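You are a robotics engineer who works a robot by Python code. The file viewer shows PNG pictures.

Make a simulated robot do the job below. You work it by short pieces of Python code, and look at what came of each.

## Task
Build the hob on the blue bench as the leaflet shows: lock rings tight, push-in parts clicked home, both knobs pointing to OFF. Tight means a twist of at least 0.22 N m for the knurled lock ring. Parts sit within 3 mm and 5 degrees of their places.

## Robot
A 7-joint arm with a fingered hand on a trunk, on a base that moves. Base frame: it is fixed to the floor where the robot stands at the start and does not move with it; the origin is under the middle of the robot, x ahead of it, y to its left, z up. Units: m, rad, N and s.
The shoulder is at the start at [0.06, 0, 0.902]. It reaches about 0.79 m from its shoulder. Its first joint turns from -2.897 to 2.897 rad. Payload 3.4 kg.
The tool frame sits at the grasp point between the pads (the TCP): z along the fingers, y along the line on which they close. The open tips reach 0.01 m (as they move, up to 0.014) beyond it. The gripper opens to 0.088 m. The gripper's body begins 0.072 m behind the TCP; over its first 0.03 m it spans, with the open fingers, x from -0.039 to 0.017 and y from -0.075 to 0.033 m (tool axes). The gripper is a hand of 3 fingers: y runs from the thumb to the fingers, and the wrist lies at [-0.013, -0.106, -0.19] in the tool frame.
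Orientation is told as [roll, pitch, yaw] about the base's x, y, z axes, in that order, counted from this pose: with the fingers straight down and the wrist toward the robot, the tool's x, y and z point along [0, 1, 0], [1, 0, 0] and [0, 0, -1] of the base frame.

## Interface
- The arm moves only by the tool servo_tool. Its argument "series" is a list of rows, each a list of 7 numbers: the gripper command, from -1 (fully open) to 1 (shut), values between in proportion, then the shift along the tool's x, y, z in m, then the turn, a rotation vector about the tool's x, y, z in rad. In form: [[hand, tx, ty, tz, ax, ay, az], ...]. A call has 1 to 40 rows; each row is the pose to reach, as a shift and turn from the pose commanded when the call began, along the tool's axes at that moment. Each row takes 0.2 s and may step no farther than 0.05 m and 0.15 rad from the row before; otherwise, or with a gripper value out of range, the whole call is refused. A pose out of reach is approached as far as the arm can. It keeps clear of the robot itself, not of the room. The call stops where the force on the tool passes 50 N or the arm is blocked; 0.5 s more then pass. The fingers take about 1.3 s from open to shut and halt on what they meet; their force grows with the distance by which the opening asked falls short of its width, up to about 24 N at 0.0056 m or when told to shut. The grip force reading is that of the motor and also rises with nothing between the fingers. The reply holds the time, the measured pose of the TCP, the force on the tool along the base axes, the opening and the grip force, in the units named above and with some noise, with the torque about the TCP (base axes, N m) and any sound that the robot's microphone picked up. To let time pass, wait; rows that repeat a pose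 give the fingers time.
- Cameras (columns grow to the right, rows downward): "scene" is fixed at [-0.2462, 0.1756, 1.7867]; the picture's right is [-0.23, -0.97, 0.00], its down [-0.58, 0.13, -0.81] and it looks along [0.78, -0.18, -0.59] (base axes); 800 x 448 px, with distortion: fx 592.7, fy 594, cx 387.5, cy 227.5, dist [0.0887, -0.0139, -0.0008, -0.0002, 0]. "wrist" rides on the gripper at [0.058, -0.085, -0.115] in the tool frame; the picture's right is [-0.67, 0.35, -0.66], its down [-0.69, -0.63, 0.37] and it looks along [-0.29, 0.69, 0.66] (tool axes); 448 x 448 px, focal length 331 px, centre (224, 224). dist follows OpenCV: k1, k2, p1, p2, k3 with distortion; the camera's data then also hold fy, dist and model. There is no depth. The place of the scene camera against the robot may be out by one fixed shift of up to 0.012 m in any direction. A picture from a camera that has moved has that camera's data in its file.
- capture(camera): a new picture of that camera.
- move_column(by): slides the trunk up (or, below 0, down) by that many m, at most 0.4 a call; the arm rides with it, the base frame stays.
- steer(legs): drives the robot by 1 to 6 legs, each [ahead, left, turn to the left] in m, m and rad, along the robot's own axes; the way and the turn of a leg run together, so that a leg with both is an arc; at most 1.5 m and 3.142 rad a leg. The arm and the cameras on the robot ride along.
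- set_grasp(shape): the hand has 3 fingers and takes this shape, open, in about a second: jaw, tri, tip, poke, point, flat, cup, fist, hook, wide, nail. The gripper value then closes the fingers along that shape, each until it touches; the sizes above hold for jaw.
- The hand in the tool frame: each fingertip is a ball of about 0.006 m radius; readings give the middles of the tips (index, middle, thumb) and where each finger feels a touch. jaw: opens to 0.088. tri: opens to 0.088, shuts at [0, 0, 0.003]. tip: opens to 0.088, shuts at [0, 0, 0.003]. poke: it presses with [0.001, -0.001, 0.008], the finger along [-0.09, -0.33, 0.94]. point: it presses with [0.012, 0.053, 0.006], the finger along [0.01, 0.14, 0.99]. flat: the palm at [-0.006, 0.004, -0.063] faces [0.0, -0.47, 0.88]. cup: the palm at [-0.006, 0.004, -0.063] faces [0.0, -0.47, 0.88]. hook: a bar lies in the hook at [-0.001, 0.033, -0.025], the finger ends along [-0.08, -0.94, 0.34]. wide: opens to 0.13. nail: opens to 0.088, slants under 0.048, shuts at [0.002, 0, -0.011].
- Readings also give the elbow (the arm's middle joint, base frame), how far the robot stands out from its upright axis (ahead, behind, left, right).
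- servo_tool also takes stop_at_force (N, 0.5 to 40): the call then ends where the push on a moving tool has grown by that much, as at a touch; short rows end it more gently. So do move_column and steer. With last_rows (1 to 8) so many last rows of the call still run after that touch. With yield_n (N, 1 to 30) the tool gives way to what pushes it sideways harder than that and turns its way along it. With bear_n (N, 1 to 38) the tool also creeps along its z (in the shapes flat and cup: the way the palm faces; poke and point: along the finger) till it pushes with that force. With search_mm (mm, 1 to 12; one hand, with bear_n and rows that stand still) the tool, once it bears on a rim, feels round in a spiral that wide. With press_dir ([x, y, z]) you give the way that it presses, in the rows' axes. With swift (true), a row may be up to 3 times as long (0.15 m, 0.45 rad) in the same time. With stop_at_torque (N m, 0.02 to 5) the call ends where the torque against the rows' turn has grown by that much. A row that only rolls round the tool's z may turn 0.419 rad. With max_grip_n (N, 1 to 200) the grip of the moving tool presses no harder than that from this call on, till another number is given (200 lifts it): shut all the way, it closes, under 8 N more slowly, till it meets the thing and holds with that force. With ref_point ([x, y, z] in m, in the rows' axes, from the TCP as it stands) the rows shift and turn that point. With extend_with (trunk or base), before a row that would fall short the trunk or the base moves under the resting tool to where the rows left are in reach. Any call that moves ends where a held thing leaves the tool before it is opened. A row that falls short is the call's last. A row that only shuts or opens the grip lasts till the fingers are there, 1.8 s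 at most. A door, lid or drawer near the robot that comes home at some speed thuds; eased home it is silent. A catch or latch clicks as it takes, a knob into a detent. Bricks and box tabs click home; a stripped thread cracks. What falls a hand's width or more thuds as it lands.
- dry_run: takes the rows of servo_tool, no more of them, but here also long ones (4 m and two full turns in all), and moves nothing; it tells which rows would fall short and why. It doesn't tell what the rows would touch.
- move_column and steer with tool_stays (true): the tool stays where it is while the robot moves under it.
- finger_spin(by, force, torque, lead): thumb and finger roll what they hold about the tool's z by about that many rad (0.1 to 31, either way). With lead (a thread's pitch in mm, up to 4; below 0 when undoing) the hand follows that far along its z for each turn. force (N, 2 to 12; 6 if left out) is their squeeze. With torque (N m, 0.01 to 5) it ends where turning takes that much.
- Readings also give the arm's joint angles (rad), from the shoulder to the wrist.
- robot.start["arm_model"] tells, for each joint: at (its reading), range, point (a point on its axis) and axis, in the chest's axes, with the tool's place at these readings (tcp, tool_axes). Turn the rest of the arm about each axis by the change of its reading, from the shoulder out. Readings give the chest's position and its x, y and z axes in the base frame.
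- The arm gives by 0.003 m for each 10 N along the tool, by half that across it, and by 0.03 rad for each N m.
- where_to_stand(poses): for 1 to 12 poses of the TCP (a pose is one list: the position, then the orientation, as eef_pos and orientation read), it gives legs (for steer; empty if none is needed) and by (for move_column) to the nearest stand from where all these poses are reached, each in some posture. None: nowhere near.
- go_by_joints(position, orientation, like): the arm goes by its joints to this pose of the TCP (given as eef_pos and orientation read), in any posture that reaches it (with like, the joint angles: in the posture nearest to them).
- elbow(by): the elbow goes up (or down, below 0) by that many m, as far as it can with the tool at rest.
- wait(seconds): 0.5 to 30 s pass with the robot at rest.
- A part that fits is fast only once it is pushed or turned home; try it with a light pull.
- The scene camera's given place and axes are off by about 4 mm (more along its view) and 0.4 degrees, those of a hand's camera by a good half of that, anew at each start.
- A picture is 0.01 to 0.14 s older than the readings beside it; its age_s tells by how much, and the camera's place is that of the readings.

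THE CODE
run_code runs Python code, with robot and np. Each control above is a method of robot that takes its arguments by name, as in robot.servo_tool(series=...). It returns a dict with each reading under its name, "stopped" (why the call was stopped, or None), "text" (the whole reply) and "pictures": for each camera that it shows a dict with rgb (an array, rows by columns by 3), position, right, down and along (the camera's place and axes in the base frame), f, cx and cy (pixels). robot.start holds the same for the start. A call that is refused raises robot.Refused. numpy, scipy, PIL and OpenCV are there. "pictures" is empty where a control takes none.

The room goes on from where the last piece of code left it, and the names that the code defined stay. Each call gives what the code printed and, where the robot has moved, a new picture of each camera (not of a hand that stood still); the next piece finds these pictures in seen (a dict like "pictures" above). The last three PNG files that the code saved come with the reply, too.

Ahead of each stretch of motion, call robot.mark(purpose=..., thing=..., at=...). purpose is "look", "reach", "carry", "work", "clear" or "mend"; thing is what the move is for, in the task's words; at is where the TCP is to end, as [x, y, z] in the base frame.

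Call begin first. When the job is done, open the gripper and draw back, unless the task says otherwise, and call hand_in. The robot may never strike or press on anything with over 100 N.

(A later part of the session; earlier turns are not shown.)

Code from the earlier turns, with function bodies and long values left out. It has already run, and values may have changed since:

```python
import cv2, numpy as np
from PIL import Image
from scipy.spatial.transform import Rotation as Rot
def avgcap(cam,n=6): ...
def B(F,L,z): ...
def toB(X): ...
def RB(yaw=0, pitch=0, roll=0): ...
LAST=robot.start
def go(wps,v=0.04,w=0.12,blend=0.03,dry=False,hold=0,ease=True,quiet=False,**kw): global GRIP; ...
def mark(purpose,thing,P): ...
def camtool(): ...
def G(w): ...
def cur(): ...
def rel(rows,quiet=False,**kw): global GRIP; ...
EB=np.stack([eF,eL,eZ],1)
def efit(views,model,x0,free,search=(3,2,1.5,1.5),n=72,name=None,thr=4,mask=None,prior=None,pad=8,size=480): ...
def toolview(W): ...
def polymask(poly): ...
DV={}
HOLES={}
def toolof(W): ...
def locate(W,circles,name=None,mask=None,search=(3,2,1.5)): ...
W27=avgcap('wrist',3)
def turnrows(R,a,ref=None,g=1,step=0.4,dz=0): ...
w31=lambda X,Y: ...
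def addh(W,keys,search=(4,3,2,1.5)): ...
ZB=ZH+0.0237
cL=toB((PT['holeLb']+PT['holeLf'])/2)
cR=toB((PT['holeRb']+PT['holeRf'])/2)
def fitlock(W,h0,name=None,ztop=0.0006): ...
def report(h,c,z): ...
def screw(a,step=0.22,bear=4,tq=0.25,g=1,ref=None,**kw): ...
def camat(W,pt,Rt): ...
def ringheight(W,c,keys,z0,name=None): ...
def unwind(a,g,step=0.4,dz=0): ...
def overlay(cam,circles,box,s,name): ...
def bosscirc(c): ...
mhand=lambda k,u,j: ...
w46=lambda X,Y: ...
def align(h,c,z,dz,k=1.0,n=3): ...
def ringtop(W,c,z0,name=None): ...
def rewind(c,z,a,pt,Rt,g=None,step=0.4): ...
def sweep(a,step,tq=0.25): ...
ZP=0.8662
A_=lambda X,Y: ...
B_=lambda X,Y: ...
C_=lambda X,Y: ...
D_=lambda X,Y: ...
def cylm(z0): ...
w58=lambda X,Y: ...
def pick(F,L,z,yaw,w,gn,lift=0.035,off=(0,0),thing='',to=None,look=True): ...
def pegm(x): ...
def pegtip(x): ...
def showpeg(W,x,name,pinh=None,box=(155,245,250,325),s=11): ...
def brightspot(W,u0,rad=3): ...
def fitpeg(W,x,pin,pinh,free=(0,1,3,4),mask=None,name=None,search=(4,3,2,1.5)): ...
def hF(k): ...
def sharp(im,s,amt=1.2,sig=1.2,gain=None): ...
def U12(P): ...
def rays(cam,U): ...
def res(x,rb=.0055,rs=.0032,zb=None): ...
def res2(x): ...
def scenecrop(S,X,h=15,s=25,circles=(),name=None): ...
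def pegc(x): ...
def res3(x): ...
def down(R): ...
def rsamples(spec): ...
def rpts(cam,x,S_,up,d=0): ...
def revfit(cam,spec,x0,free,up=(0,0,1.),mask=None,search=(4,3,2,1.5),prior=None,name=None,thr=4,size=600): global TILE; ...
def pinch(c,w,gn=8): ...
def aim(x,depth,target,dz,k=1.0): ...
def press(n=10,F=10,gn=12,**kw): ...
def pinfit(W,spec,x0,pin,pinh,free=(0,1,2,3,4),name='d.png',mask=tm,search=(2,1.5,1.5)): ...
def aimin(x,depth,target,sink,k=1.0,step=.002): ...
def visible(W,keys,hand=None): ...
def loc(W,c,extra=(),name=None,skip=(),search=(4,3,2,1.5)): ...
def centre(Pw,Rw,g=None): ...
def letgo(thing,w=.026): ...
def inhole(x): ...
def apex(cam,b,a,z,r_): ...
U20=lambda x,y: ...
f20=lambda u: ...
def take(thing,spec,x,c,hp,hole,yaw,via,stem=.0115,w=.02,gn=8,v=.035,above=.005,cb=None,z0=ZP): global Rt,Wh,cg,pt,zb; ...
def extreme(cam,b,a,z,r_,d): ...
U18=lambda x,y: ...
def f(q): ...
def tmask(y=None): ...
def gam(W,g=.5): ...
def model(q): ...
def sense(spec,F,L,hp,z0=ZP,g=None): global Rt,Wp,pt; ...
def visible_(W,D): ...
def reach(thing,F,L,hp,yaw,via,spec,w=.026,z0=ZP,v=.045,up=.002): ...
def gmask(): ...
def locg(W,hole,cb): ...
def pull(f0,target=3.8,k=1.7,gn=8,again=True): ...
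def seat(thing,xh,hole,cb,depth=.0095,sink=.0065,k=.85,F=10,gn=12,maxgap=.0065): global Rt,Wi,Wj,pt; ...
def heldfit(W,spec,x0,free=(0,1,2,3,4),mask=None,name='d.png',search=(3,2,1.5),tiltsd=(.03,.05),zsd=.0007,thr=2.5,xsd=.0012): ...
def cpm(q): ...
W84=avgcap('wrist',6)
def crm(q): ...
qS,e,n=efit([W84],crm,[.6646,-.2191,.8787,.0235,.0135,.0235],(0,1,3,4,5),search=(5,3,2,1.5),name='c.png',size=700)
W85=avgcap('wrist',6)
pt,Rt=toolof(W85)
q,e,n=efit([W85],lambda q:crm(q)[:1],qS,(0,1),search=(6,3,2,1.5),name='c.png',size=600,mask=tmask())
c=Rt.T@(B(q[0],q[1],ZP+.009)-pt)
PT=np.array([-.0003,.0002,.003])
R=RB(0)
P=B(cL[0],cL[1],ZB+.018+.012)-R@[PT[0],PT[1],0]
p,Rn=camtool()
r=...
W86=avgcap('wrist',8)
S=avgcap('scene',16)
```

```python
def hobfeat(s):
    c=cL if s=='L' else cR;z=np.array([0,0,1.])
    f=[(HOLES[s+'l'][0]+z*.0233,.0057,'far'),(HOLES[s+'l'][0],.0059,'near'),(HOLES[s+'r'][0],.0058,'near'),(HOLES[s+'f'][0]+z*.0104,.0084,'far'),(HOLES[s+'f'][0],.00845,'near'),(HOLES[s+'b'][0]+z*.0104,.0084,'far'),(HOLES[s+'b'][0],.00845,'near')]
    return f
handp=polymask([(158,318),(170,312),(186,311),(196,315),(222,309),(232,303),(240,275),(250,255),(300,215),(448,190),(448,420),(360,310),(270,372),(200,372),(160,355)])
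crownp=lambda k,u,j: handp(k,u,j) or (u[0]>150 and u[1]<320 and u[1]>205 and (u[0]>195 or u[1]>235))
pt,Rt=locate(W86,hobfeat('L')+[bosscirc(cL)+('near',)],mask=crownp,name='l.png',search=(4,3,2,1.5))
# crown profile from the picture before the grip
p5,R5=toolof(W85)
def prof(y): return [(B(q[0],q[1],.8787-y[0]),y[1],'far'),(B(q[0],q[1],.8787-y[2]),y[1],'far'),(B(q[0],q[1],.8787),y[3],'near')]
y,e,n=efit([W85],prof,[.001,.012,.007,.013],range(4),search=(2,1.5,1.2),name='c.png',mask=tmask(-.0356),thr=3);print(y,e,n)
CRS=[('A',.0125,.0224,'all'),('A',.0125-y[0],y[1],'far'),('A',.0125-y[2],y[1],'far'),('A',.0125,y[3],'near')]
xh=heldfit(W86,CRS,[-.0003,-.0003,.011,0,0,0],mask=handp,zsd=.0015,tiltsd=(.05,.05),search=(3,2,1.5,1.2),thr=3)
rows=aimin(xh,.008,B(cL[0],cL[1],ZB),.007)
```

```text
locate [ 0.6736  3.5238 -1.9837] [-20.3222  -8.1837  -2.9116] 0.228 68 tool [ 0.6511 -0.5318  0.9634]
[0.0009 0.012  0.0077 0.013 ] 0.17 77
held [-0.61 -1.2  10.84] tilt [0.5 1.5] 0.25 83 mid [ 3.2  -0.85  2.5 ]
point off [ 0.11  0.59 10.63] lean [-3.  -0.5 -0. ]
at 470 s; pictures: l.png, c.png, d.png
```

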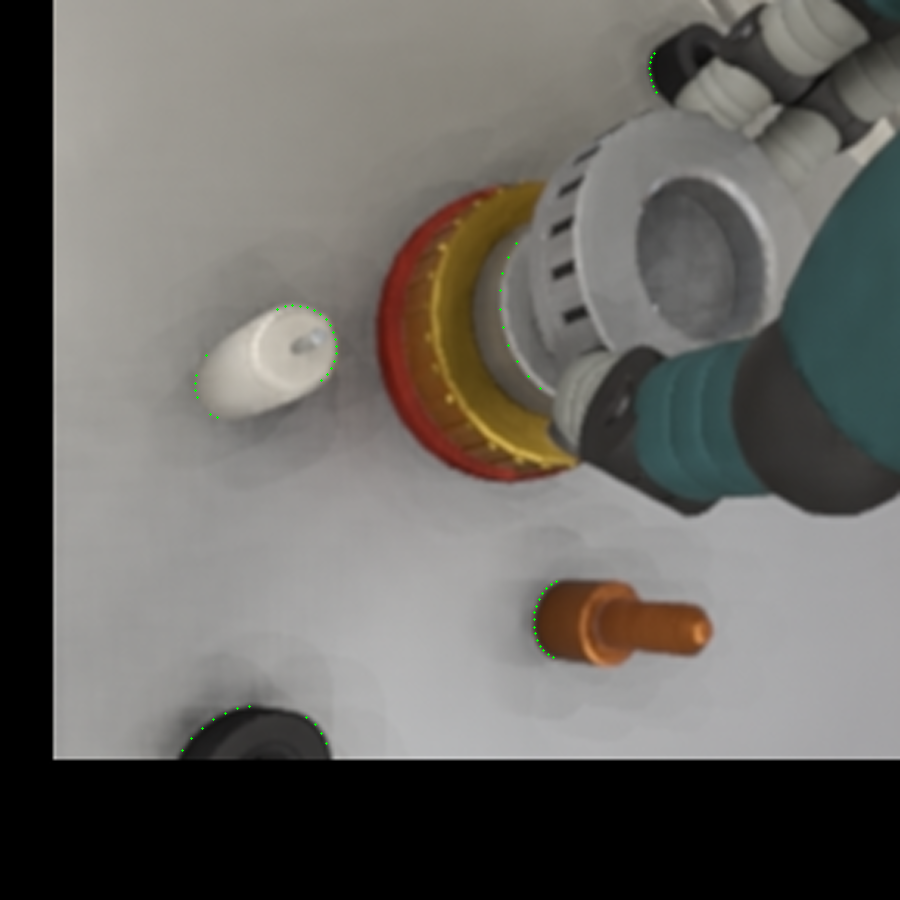

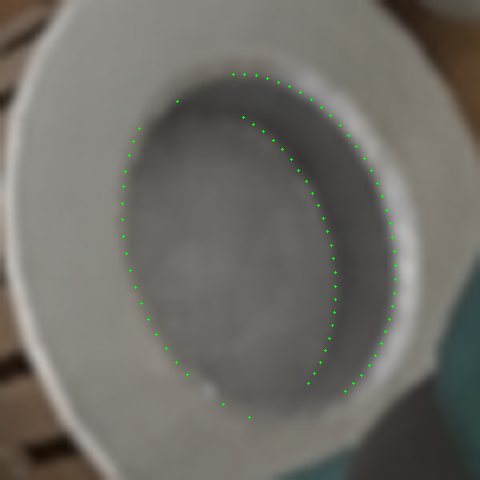

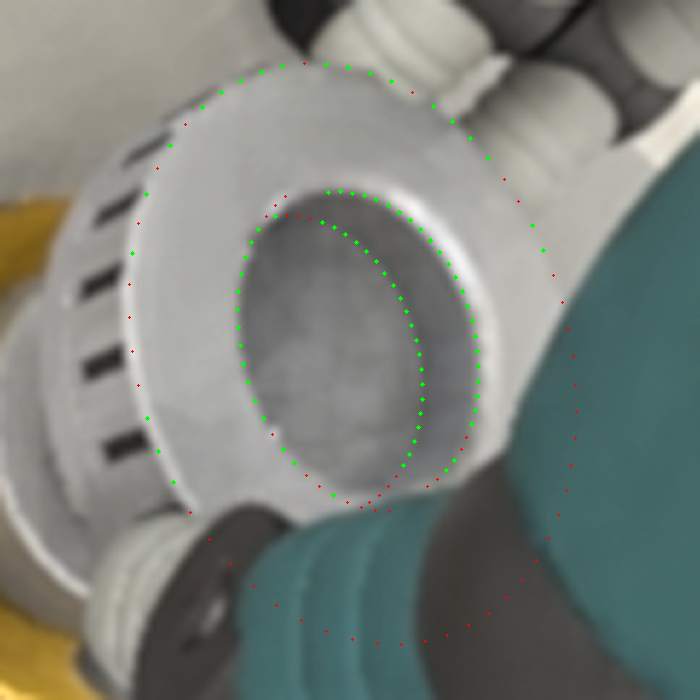

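```python
def locate(W,circles,name=None,mask=None,search=(3,2,1.5),sd=(.001,.002)):
    o=np.array(W['position']);DV.pop(id(W),None)
    def model(x):
        Q=Rot.from_rotvec(x[3:6]).as_matrix();return [(o+Q@(c[0]-o)+x[:3],c[1],c[2] if len(c)>2 else 'all',Q@EB) for c in circles]
    x,e,n=efit([W],model,np.zeros(6),range(6),search=search,n=36,name=name,mask=mask,prior=lambda x:np.repeat(x/np.r_[[sd[0]]*3,[sd[1]]*3]*0.1,36),size=900,thr=8)
    Q=Rot.from_rotvec(x[3:6]).as_matrix();p,R=toolof(W)
    pt=o+Q.T@(p-o-x[:3]);print('locate',(toB(x[:3])*1000).round(1),(x[3:]*1000).round(1),n,'tool',toB(pt))
    return pt,Q.T@R
def heldfit(W,spec,x0,free=(0,1,2,3,4),mask=None,name='d.png',search=(3,2,1.5),tiltsd=(.03,.05),zsd=.0007,thr=2.5,xsd=.0012):
    x0=np.array(x0,float);ft=np.array(LAST['fingertips']);m=((ft[0] if LAST['shape']=='tip' else (ft[0]+ft[1])/2)+ft[2])/2+[0,.0004,0]
    def pr(x):
        a=Rot.from_rotvec([x[3],x[4],0]).apply([0,0,1.]);c=x[:3]-a*(x[2]-.003)/a[2]
        return np.r_[x[3]/tiltsd[0],x[4]/tiltsd[1],(c[0]-m[0])/xsd,(c[1]-m[1])/.0007,(x[2]-x0[2])/zsd]
    x,e,n=revfit(toolview(W),spec,x0,free,up=(0,0,-1.),mask=mask or tmask(),name=name,prior=pr,search=search,size=700,thr=thr)
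    print('held',(x[:3]*1000).round(2),'tilt',np.degrees(x[3:5]).round(1),e,n,'mid',m*1000);return x
pt,Rt=locate(W86,hobfeat('L')+[bosscirc(cL)+('near',)],mask=crownp,search=(4,3,2,1.5))
xh=heldfit(W86,CRS,[-.0003,-.0008,.0112,0,0,0],mask=handp,zsd=.0015,tiltsd=(.05,.05),search=(2,1.5,1.2),thr=3)
BL=B(cL[0],cL[1],ZB);mark('carry','small crown',BL+[0,0,.011])
r=rel(aimin(xh,.008,BL,.0075,k=.7,step=.003),stop_at_force=3)
W87=avgcap('wrist',6);pt,Rt=locate(W87,hobfeat('L'),mask=crownp);print('gap',(pt+Rt@xh[:3])[2]-ZB)
```

```text
locate [ 0.   0.3 -0.5] [-1.4 -1.   0.7] 68 tool [ 0.6513 -0.5312  0.9629]
held [-0.82 -0.84 11.31] tilt [1. 0.] 0.25 88 mid [-0.075 -0.5    2.4  ]
point off [0.53 0.44 9.68] lean [-0.3 -0.8 -0. ]
t 471.3 stop None | FLz [ 0.6495 -0.53    0.9443] rpy [ 0.2 -0.7  0. ] | f [ 0.5  1.  -0.4] tq [0.01, 0.02, -0.02] | open 0.0376 gf 9.2 | q [ 0.29 -0.19  0.44  2.22 -0.04  0.45  0.19]
   > touch: [[0.0045, 0.0206, 0.0025], [-0.007, 0.0204, 0.0031], [-0.0002, -0.0218, 0.0025]]
   > joints allow a turn about the tool's z of: [2.443, 0.0]
locate [1.1 0.5 0.6] [ 0.  -0.7 -0.3] 34 tool [ 0.6502 -0.531   0.9448]
gap -0.0005005183894645215
at 471 s; pictures: scene, wrist, d.png
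```

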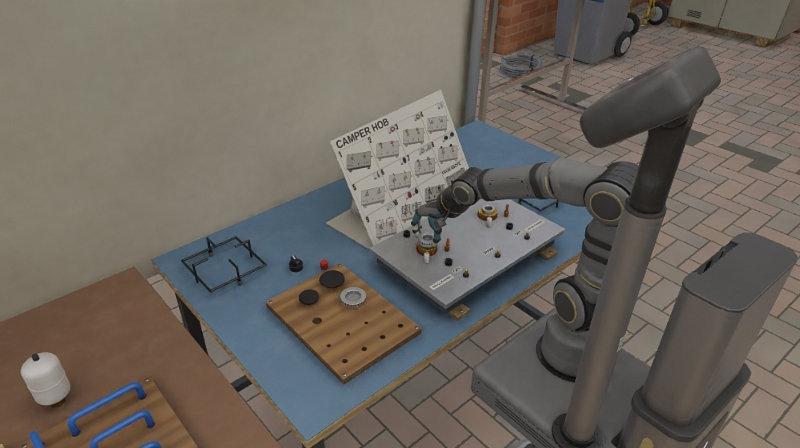

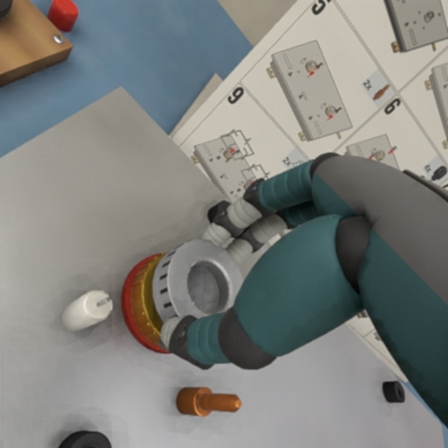

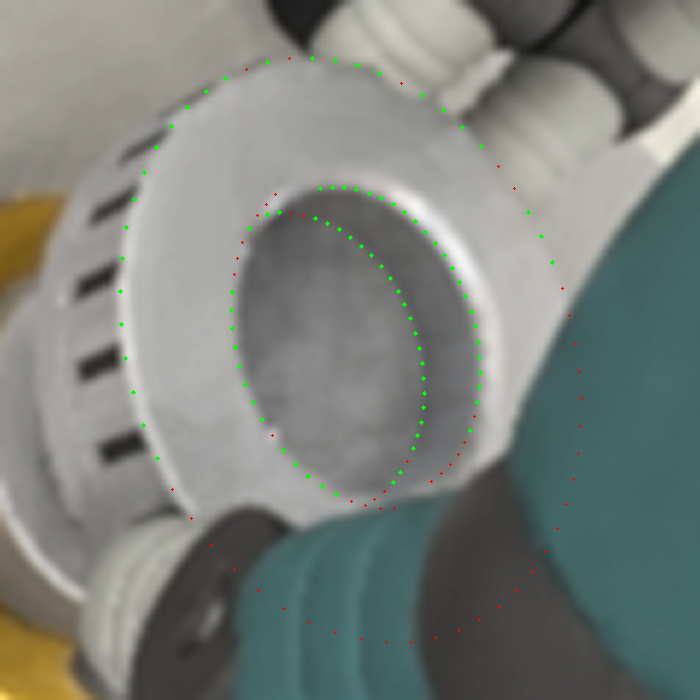

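```python
mark('work','small crown',BL+[0,0,.01])
r=press(5,F=8,gn=10)
W88=avgcap('wrist',6);pt,Rt=locate(W88,hobfeat('L'),mask=crownp)
x2=heldfit(W88,CRS,xh,mask=handp,zsd=.002,tiltsd=(.05,.05),search=(3,2,1.5,1.2),thr=3);print('base vs boss',toB(pt+Rt@x2[:3]-BL)*1000)
```

```text
t 472.5 stop None | FLz [ 0.6515 -0.5309  0.9436] rpy [ 0.2 -0.8  0.1] | f [-2.  -0.6  8.1] tq [0.0, 0.07, 0.01] | open 0.0374 gf 10.2 | q [ 0.3  -0.19  0.45  2.22 -0.04  0.44  0.2 ]
   > mean force: [-0.62, -0.62, 5.83]
   > touch: [[0.0053, 0.0205, 0.0038], [-0.0071, 0.0198, 0.0031], [0.0003, -0.0234, 0.0021]]
   > joints allow a turn about the tool's z of: [2.443, 0.0]
locate [ 0.9 -0.2  0. ] [ 0.9 -1.1 -2.5] 46 tool [ 0.6502 -0.53    0.9433]
held [-1.28 -0.82 10.43] tilt [ 0.9 -0. ] 0.21 88 mid [ 0.15  -0.575  2.225]
base vs boss [-0.2208  1.0391 -1.0995]
at 473 s; pictures: scene, wrist, d.png
```

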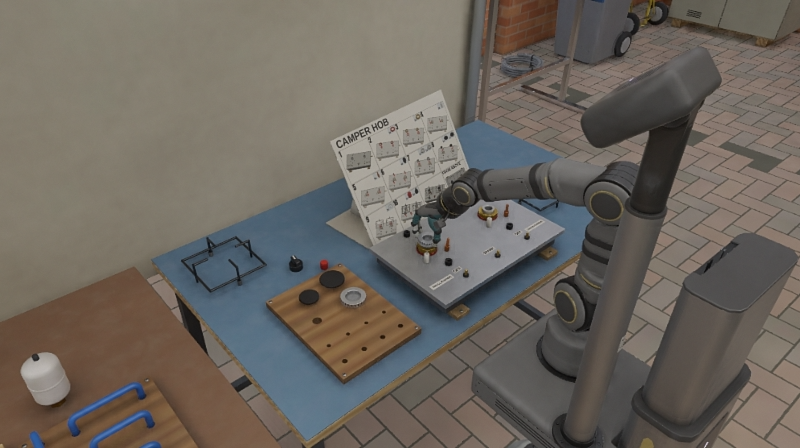

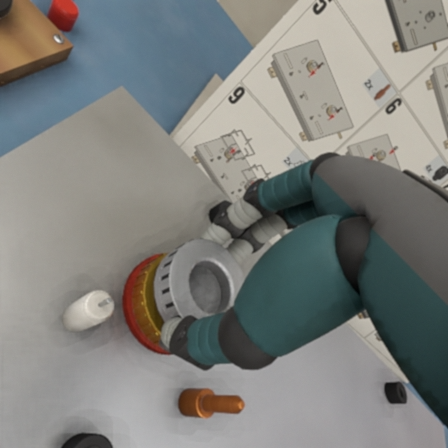

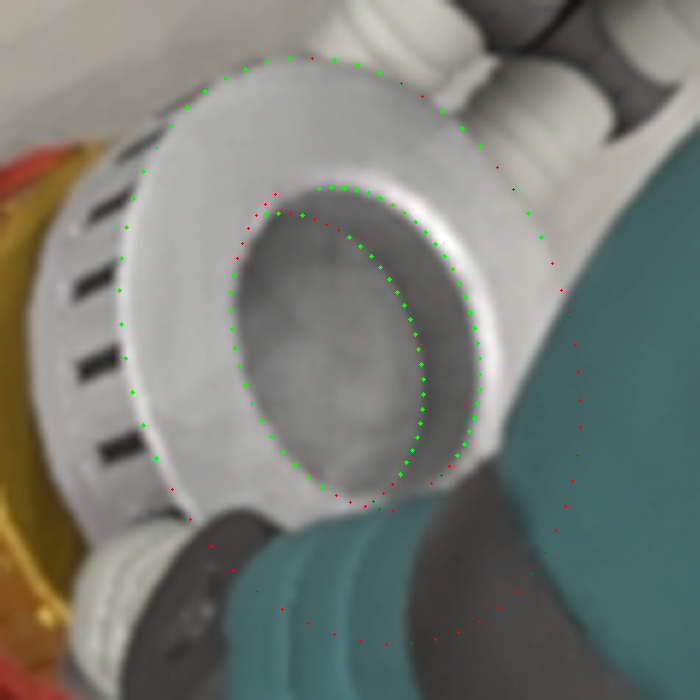

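```python
def letgo(thing,w=.026,up=-.001):
    p,_=camtool();mark('clear',thing,p+[0,0,.04])
    return rel([[G(w),0,0,-up,0,0,0]],quiet=True)
mark('clear','small crown',BL+[0,0,.05])
r=rel([[1,0,0,-.003,0,0,0],[G(.056),0,0,-.003,0,0,0]],quiet=True)
p,Rn=camtool();R=RB(40);P=B(.6644,-.3186,ZP+.009)-R@PT;mark('reach','large crown',P)
r=go([(p+[0,0,.04],RB(0),G(.06)),(B(.655,-.45,.985),RB(15),G(.07)),(P+[0,0,.06],R,G(.074)),(P+[0,0,.02],R),(P+[0,0,.001],R,G(.072))],v=.04,blend=.02,hold=1)
W89=avgcap('wrist',6);pt,Rt=toolof(W89)
Image.fromarray(sharp(W89['rgb'][200:390,110:300],5,amt=.3)).save('w.png')
hp2=polymask([(138,350),(150,338),(170,335),(182,338),(215,325),(232,305),(240,275),(250,255),(300,215),(448,190),(448,420),(360,310),(270,390),(180,400),(138,390)])
q,e,n=efit([W89],lambda q:crm(q)[:1],[.6644,-.3186,.8787,.0286,.018,.028],(0,1,3),search=(6,3,2,1.5),name='c.png',size=600,mask=hp2);c=Rt.T@(B(q[0],q[1],ZP+.009)-pt);print(q,e,n,c*1000,r['fingertips'])
```

```text
t 476.8 stop None | FLz [ 0.6609 -0.3199  0.878 ] rpy [-0.2  0.1 39.8] | f [ 0.3 -0.1  0.5] tq [-0.01, -0.01, 0.02] | open 0.0717 gf 0.1 | q [-0.09  0.33  0.53  1.91 -0.23  0.31  0.04]
   > joints allow a turn about the tool's z of: [2.443, -2.094]
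[ 0.665  -0.3183  0.8787  0.0291  0.018   0.028 ] 0.164 41 [-1.6929  2.632   3.6261] [[0.0075, 0.042, 0.0034], [-0.0071, 0.0423, 0.0035], [-0.0002, -0.0429, 0.0028]]
at 477 s; pictures: scene, wrist, w.png, c.png
```

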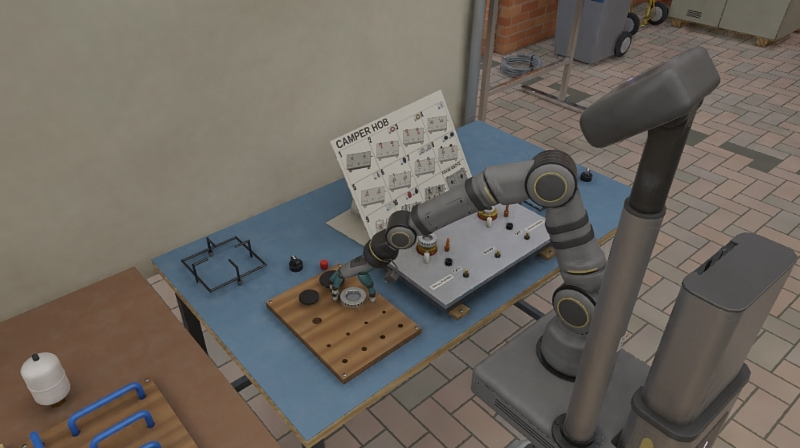

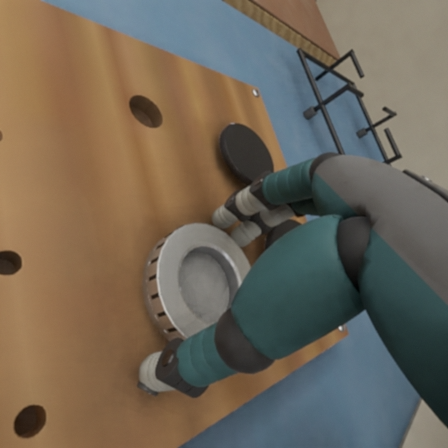

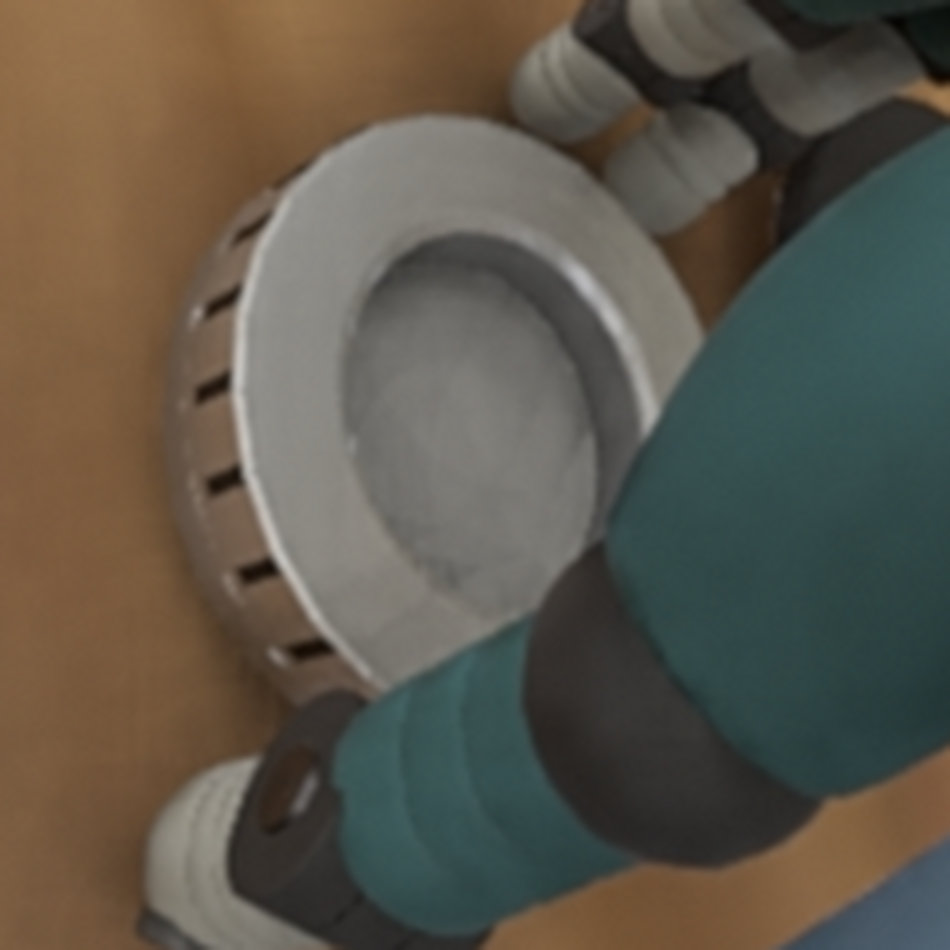

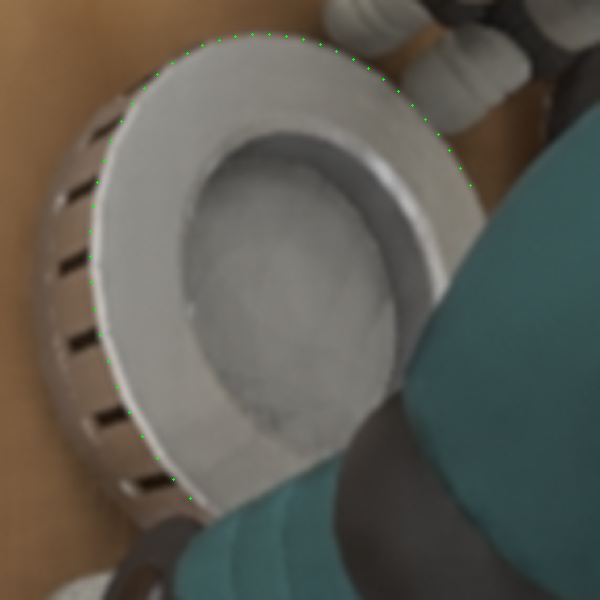

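```python
qL=q.copy()
def prof(y): return [(B(qL[0],qL[1],.8787-y[0]),y[1],'far'),(B(qL[0],qL[1],.8787-y[2]),y[1],'far'),(B(qL[0],qL[1],.8787),y[3],'near')]
yL,e,n=efit([W89],prof,[.001,.0175,.0075,.0185],range(4),search=(3,2,1.5,1.2),mask=hp2,thr=3);print(yL,e,n)
CRL=[('A',.0125,qL[3],'all'),('A',.0125-yL[0],yL[1],'far'),('A',.0125-yL[2],yL[1],'far'),('A',.0125,yL[3],'near')]
r=pinch(c-PT,.066,9)
BR=B(cR[0],cR[1],ZB);R=RB(0);P=BR+[0,0,.016+.0115]-R@[-.0005,-.0005,0];mark('carry','large crown',P)
r=rel([[1,0,0,-d,0,0,0] for d in (.002,.008,.02)],quiet=True);print('lift',r['force'],r['opening'],r['stopped'])
p,Rn=camtool()
r=go([(p+[0,0,.05],Rn),(B(.66,-.40,.995),RB(30)),(B(.652,-.71,.998),RB(3)),(P+[0,0,.018],R),(P,R)],v=.045,blend=.02,hold=1);print(r['fingertips'])
W90=avgcap('wrist',8)
handp2=polymask([(148,332),(160,324),(178,323),(188,327),(218,316),(232,303),(240,275),(250,255),(300,215),(448,190),(448,420),(360,310),(270,380),(195,385),(148,370)])
crownp2=lambda k,u,j: handp2(k,u,j) or (u[0]>140 and u[1]<335 and u[1]>195 and (u[0]>195 or u[1]>225))
pt,Rt=locate(W90,hobfeat('R'),mask=crownp2,search=(4,3,2,1.5),name='l.png')
xh=heldfit(W90,CRL,[-.0005,-.0005,.0112,0,0,0],mask=handp2,zsd=.0015,tiltsd=(.05,.05),search=(4,3,2,1.5,1.2),thr=3)
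rows=aimin(xh,.008,BR,.0075,k=.7,step=.003)
```

```text
[0.0012 0.0177 0.0082 0.0188] 0.101 69
t 479.0 stop None | FLz [ 0.6657 -0.318   0.8772] rpy [-0.2  0.1 39.8] | f [0.7 0.3 0.3] tq [0.0, -0.01, -0.01] | open 0.0511 gf 9.1 | q [-0.1   0.34  0.52  1.89 -0.24  0.32  0.04]
   > mean force: [0.28, 0.2, 0.14]
   > touch: [[0.0069, 0.0263, 0.0022], [-0.0063, 0.027, 0.0029], [-0.0008, -0.031, 0.0025]]
   > joints allow a turn about the tool's z of: [2.443, -2.094]
[[0.0069, 0.0287, 0.0034], [-0.0072, 0.0306, 0.0034], [0.0, -0.0337, 0.0031]]
lift [-0.8, 0.1, -0.2] 0.0504 None
t 483.1 stop None | FLz [ 0.6551 -0.7493  0.962 ] rpy [ 0.1 -0.1  0.2] | f [ 0.   0.2 -1.9] tq [0.0, 0.01, -0.01] | open 0.0503 gf 8.9 | q [ 0.49 -0.02 -0.04  2.    0.54  0.65 -0.88]
   > touch: [[0.0064, 0.0264, 0.0041], [-0.0067, 0.0267, 0.0031], [0.0, -0.0303, 0.0039]]
   > joints allow a turn about the tool's z of: [0.349, -2.094]
[[0.0069, 0.0287, 0.0034], [-0.0072, 0.0306, 0.0034], [0.0, -0.0337, 0.0031]]
locate [ 0.6 -0.7  0.1] [-0.6 -0.8  1. ] 38 tool [ 0.6536 -0.7478  0.9607]
held [ 0.06 -1.8  11.4 ] tilt [0.8 1.9] 0.22 68 mid [-0.075 -1.625  3.25 ]
point off [2.14 0.98 7.36] lean [-1.4 -0.5 -0. ]
at 483 s; pictures: scene, wrist, l.png, d.png
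```

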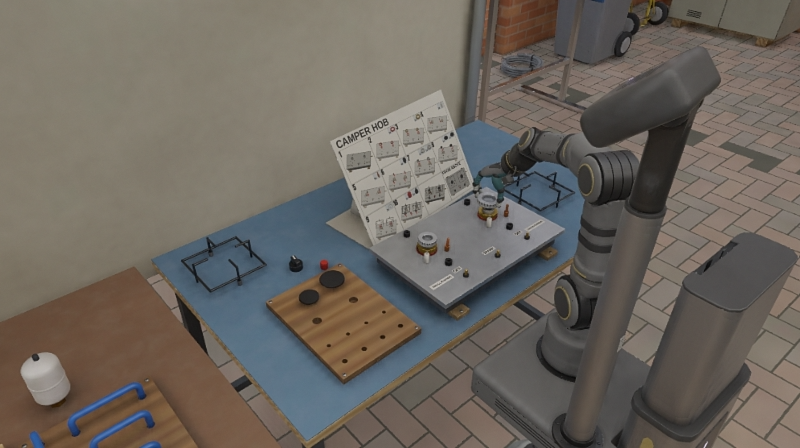

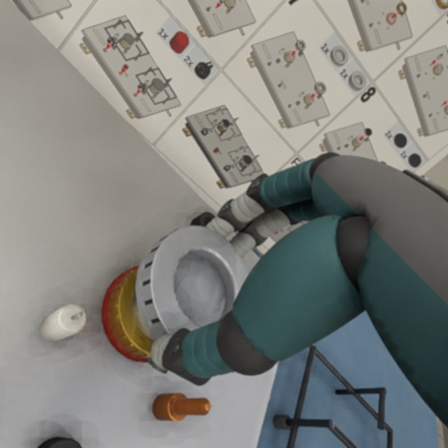

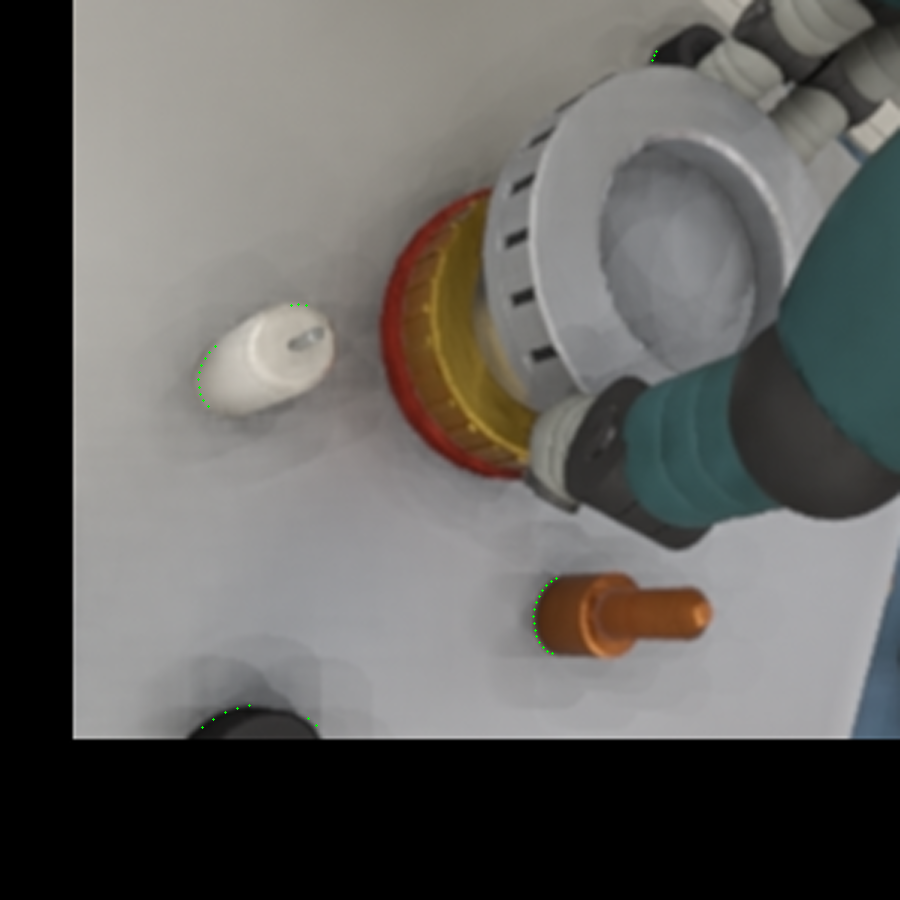

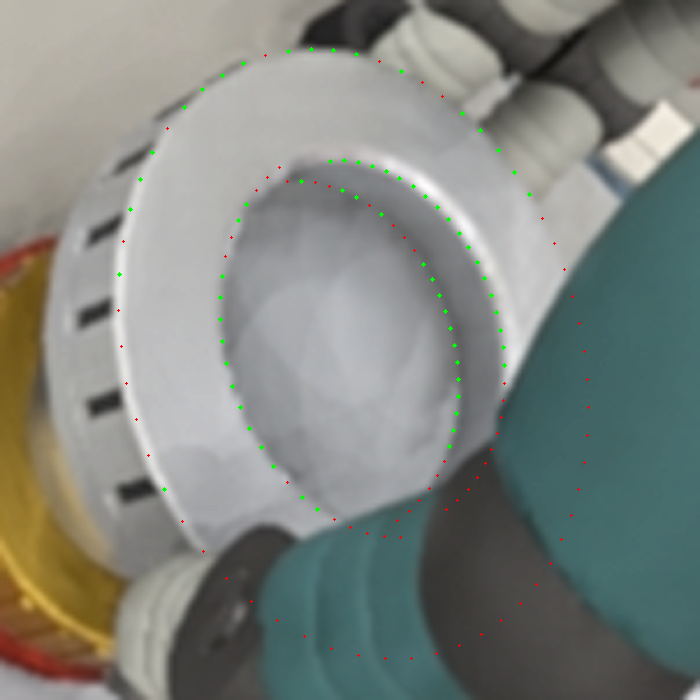

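```python
mark('carry','large crown',BR+[0,0,.011])
r=rel(aimin(xh,.008,BR,.0075,k=.5,step=.003),stop_at_force=3)
W91=avgcap('wrist',6);pt,Rt=locate(W91,hobfeat('R'),mask=crownp2);gap=(pt+Rt@xh[:3])[2]-ZB;print('gap',gap)
if gap<.004:
    r=press(4,F=6,gn=10)
    W91=avgcap('wrist',6);pt,Rt=locate(W91,hobfeat('R'),mask=crownp2)
    x2=heldfit(W91,CRL,xh,mask=handp2,zsd=.002,tiltsd=(.05,.05),search=(3,2,1.5,1.2),thr=3);print('base vs boss',toB(pt+Rt@x2[:3]-BR)*1000)
```

```text
point off [2.14 0.98 7.36] lean [-1.  -0.4 -0. ]
t 484.8 stop None | FLz [ 0.6506 -0.7491  0.9469] rpy [-0.7 -0.2  0.2] | f [ 1.7  0.8 -0.5] tq [-0.01, -0.02, 0.02] | open 0.0509 gf 9.4 | q [ 0.49 -0.02 -0.04  2.05  0.56  0.6  -0.92]
   > touch: [[0.0073, 0.0273, 0.0042], [-0.0056, 0.0276, 0.0029], [0.0017, -0.0289, 0.0034]]
   > joints allow a turn about the tool's z of: [0.175, -2.269]
locate [0.9 0.3 0.2] [-0.2 -0.7  0.6] 33 tool [ 0.6502 -0.7502  0.9467]
gap 0.001381199102718167
t 485.9 stop None | FLz [ 0.6507 -0.7493  0.9437] rpy [-0.8 -0.3  0.1] | f [2.3 2.2 5.5] tq [0.05, 0.0, 0.0] | open 0.0505 gf 9.9 | q [ 0.49 -0.02 -0.04  2.06  0.56  0.59 -0.93]
   > mean force: [0.85, 2.56, 2.48]
   > touch: [[0.0086, 0.0262, 0.004], [-0.006, 0.0274, 0.0038], [0.0008, -0.0294, 0.0025]]
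   > joints allow a turn about the tool's z of: [0.175, -2.443]
locate [-0.3  0.8  0.7] [-0.7 -1.3 -0.4] 48 tool [ 0.65   -0.7501  0.9424]
held [ 0.46  0.06 11.91] tilt [0.5 0.4] 0.26 78 mid [ 1.   -1.    2.65]
base vs boss [ 0.4628 -1.3744 -3.418 ]
at 486 s; pictures: scene, wrist, d.png
```

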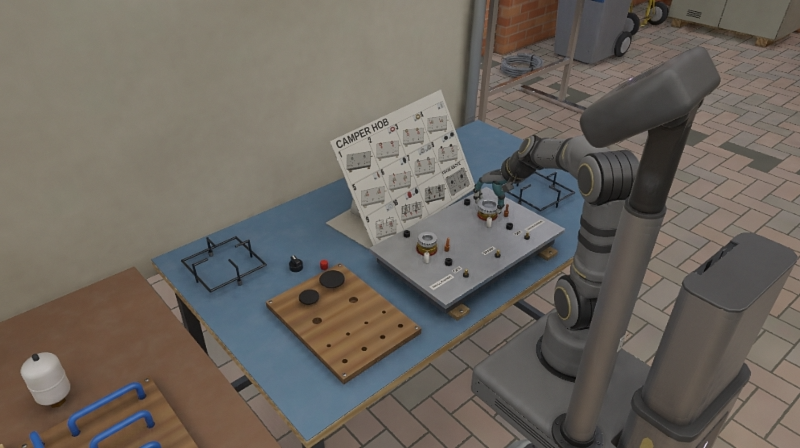

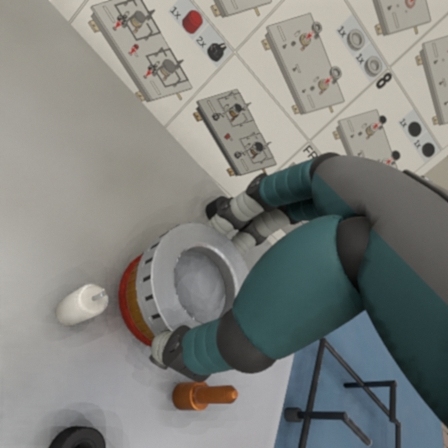

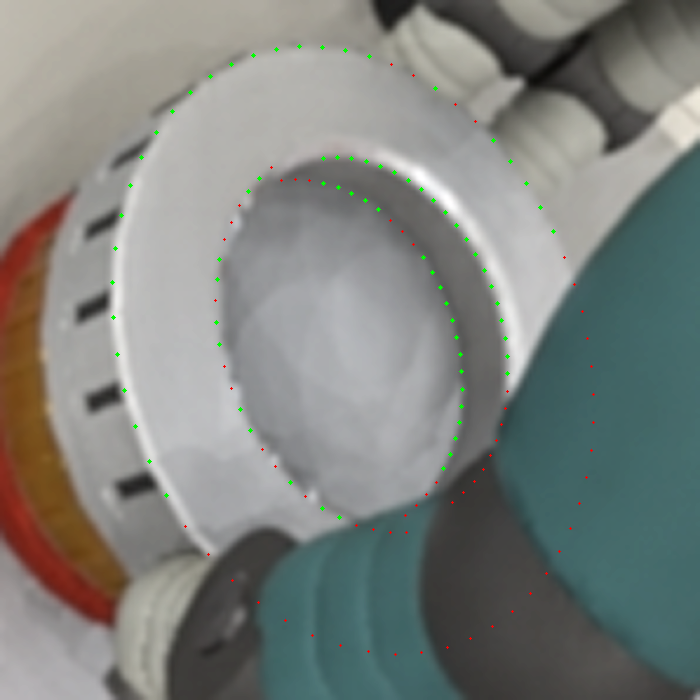

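```python
mark('clear','large crown',BR+[0,0,.05])
r=rel([[1,.0007,.0004,-.002,0,0,0],[G(.07),.0007,.0004,-.002,0,0,0]],quiet=True)
W92=avgcap('wrist',6)
p,Rn=camtool();R=RB(45);P=B(.7298,-.2436,ZP+.0085)-R@PT;mark('reach','small cap',P)
r=go([(p+[0,0,.045],RB(0),G(.07)),(B(.66,-.66,.995),RB(8)),(B(.70,-.40,.99),RB(32),G(.064)),(P+[0,0,.06],R,G(.062)),(P+[0,0,.02],R),(P+[0,0,.003],R,G(.06))],v=.045,blend=.02,hold=1)
W93=avgcap('wrist',6);pt,Rt=toolof(W93)
Image.fromarray(sharp(gam(W93,.7)['rgb'][200:390,110:300],5,amt=.3)).save('w.png')
```

```text
t 491.4 stop None | FLz [ 0.7315 -0.2433  0.8789] rpy [-0.5  0.2 45. ] | f [ 0.7 -0.7  0.4] tq [0.08, 0.01, 0.04] | open 0.0596 gf 0.0 | q [-0.33  0.68  0.39  1.35 -0.23  0.52 -0.07]
   > joints allow a turn about the tool's z of: [1.571, -1.047]
at 491 s; pictures: scene, wrist, w.png
```

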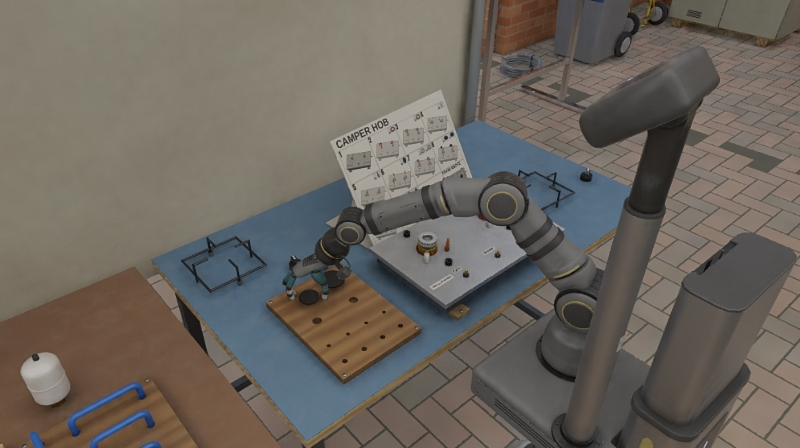

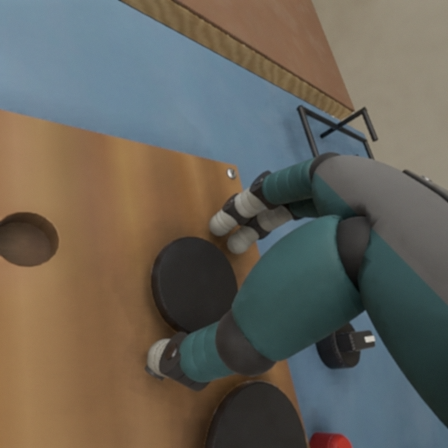

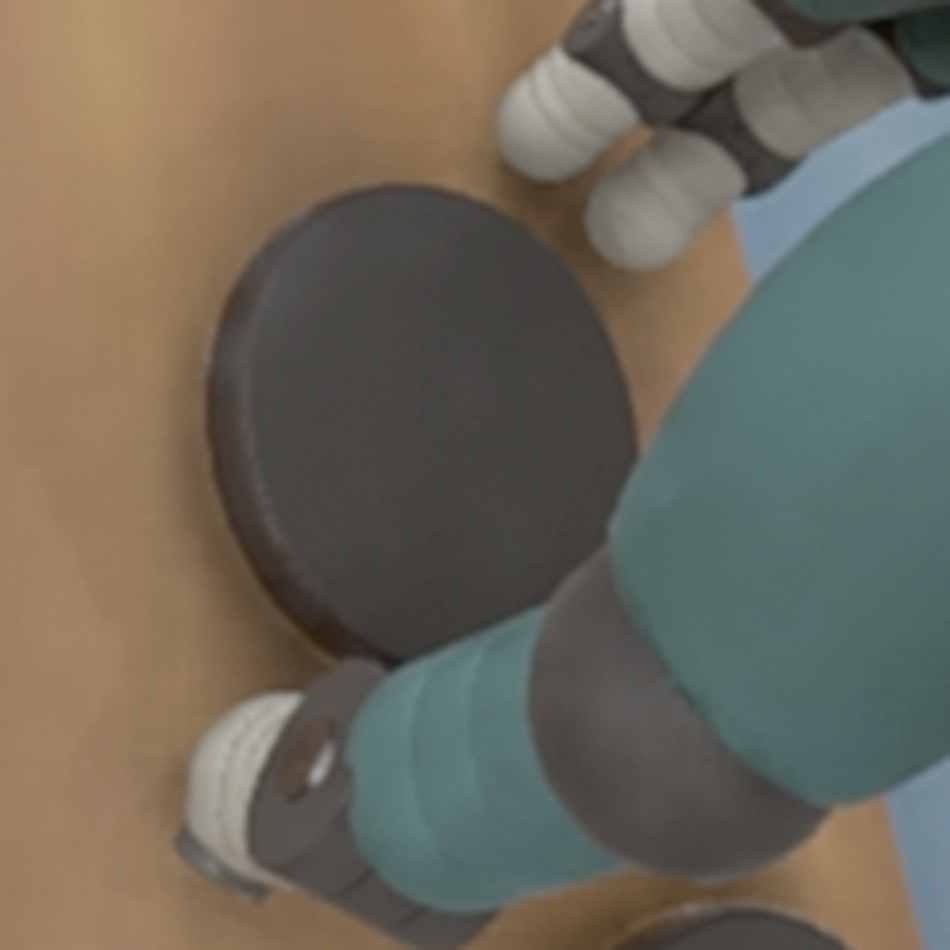

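```python
hp3=polymask([(143,345),(155,335),(175,328),(186,328),(218,316),(232,303),(238,278),(250,255),(300,215),(448,190),(448,420),(360,310),(270,380),(195,390),(143,375)])
def cpm(q): return [(B(q[0],q[1],q[2]),q[3]-.0004,'far'),(B(q[0],q[1],q[2]-q[4]),q[3],'near')]
def m3(k,u,j): return hp3(k,u,j) if k==0 else (mhand(k,u,j) or (k==1 and u[1]>170))
qc,e,n=efit([W93,W89,W27],cpm,[.7298,-.2436,.8765,.0228,.0055],range(5),search=(5,3,2,1.5),name='c.png',mask=m3,size=480);print('cap S',qc,e,n)
q,e,n=efit([W93],cpm,qc,(0,1,3,4),search=(3,2,1.5),name='d.png',mask=m3,size=600);print('cap S',q,e,n, 'in tool',Rt.T@(B(q[0],q[1],q[2]-q[4]/2)-pt)*1000,toB(pt))
```

```text
cap S [ 0.7294 -0.244   0.878   0.0228  0.0048] 0.164 125
cap S [ 0.7295 -0.2425  0.878   0.0227  0.0046] 0.123 43 in tool [ 2.5159 -1.4579  3.1334] [ 0.7323 -0.2432  0.8789]
at 491 s; pictures: c.png, d.png
```

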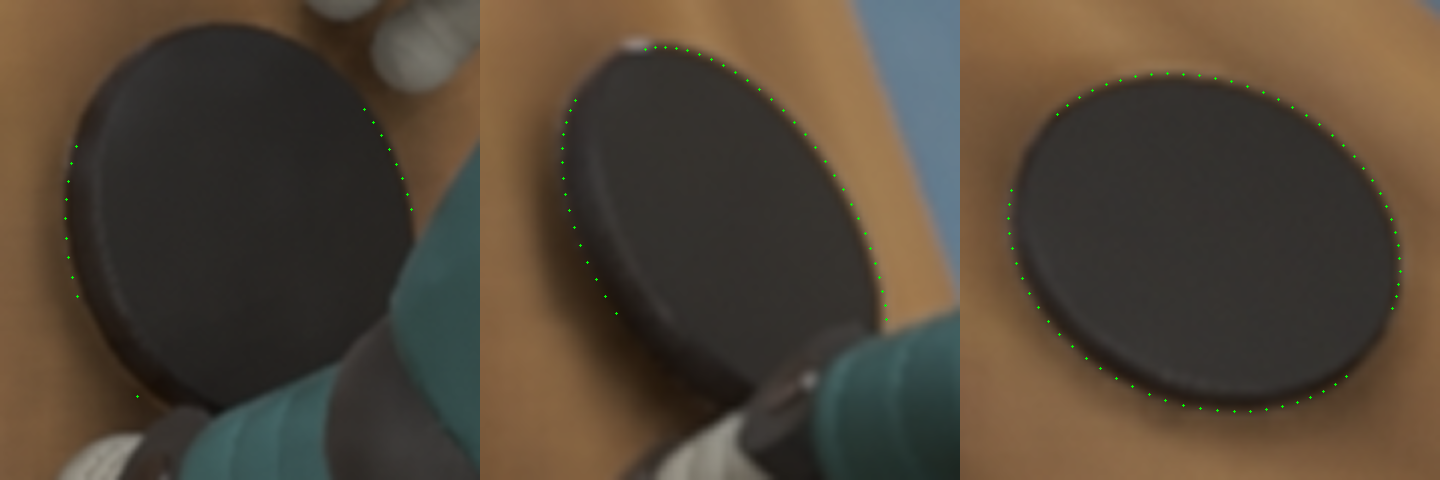

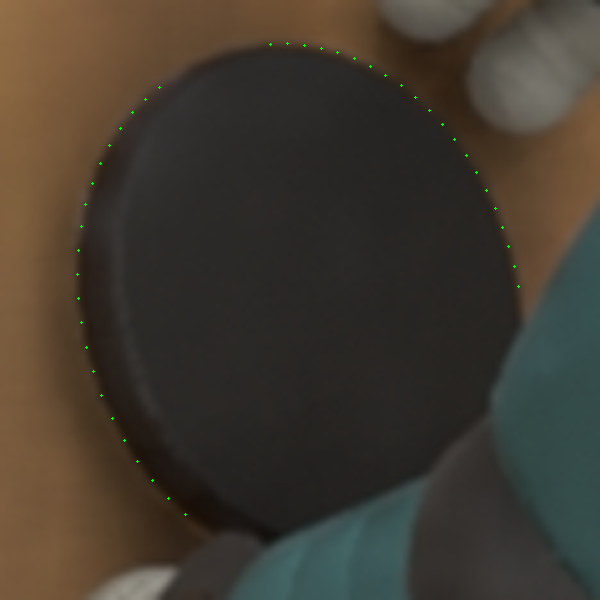

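```python
c=np.array([.0021,-.0008,.005]);d=c-PT
r=pinch(d,.053,9)
Wg=avgcap('wrist',4)
R=RB(0);P=BL+[0,0,.012+.018+.006]-R@[-.0005,-.0005,0];mark('carry','small cap',P)
r=rel([[1,0,0,-d,0,0,0] for d in (.002,.008,.02)]);print(r['fingertips'])
W94=avgcap('wrist',6)
Image.fromarray(np.hstack([sharp(gam(W,.7)['rgb'][210:370,130:270],5,amt=.3) for W in(Wg,W94)])).save('w.png')
```

```text
t 493.0 stop None | FLz [ 0.7289 -0.244   0.8783] rpy [-0.5  0.2 45. ] | f [1.2 0.7 0.2] tq [0.01, 0.02, -0.01] | open 0.0401 gf 9.0 | q [-0.34  0.68  0.39  1.37 -0.23  0.51 -0.06]
   > mean force: [-0.16, -0.02, 0.3]
   > touch: [[0.0051, 0.0222, 0.0029], [-0.008, 0.0225, 0.0031], [-0.0003, -0.0216, 0.0017]]
   > joints allow a turn about the tool's z of: [1.571, -1.047]
[[0.0072, 0.0264, 0.0027], [-0.0066, 0.0271, 0.0043], [-0.0001, -0.027, 0.0019]]
t 494.1 stop None | FLz [ 0.728  -0.2431  0.9001] rpy [-0.5  0.2 45. ] | f [-0.1  0.5 -0.9] tq [-0.01, 0.01, 0.01] | open 0.0399 gf 8.9 | q [-0.33  0.65  0.4   1.34 -0.22  0.56 -0.06]
   > touch: [[0.006, 0.0218, 0.0035], [-0.0071, 0.0226, 0.0029], [-0.0004, -0.0234, 0.0023]]
   > joints allow a turn about the tool's z of: [1.571, -1.047]
[[0.0067, 0.0256, 0.0033], [-0.0069, 0.0264, 0.0031], [-0.0001, -0.027, 0.0019]]
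at 494 s; pictures: scene, wrist, w.png
```

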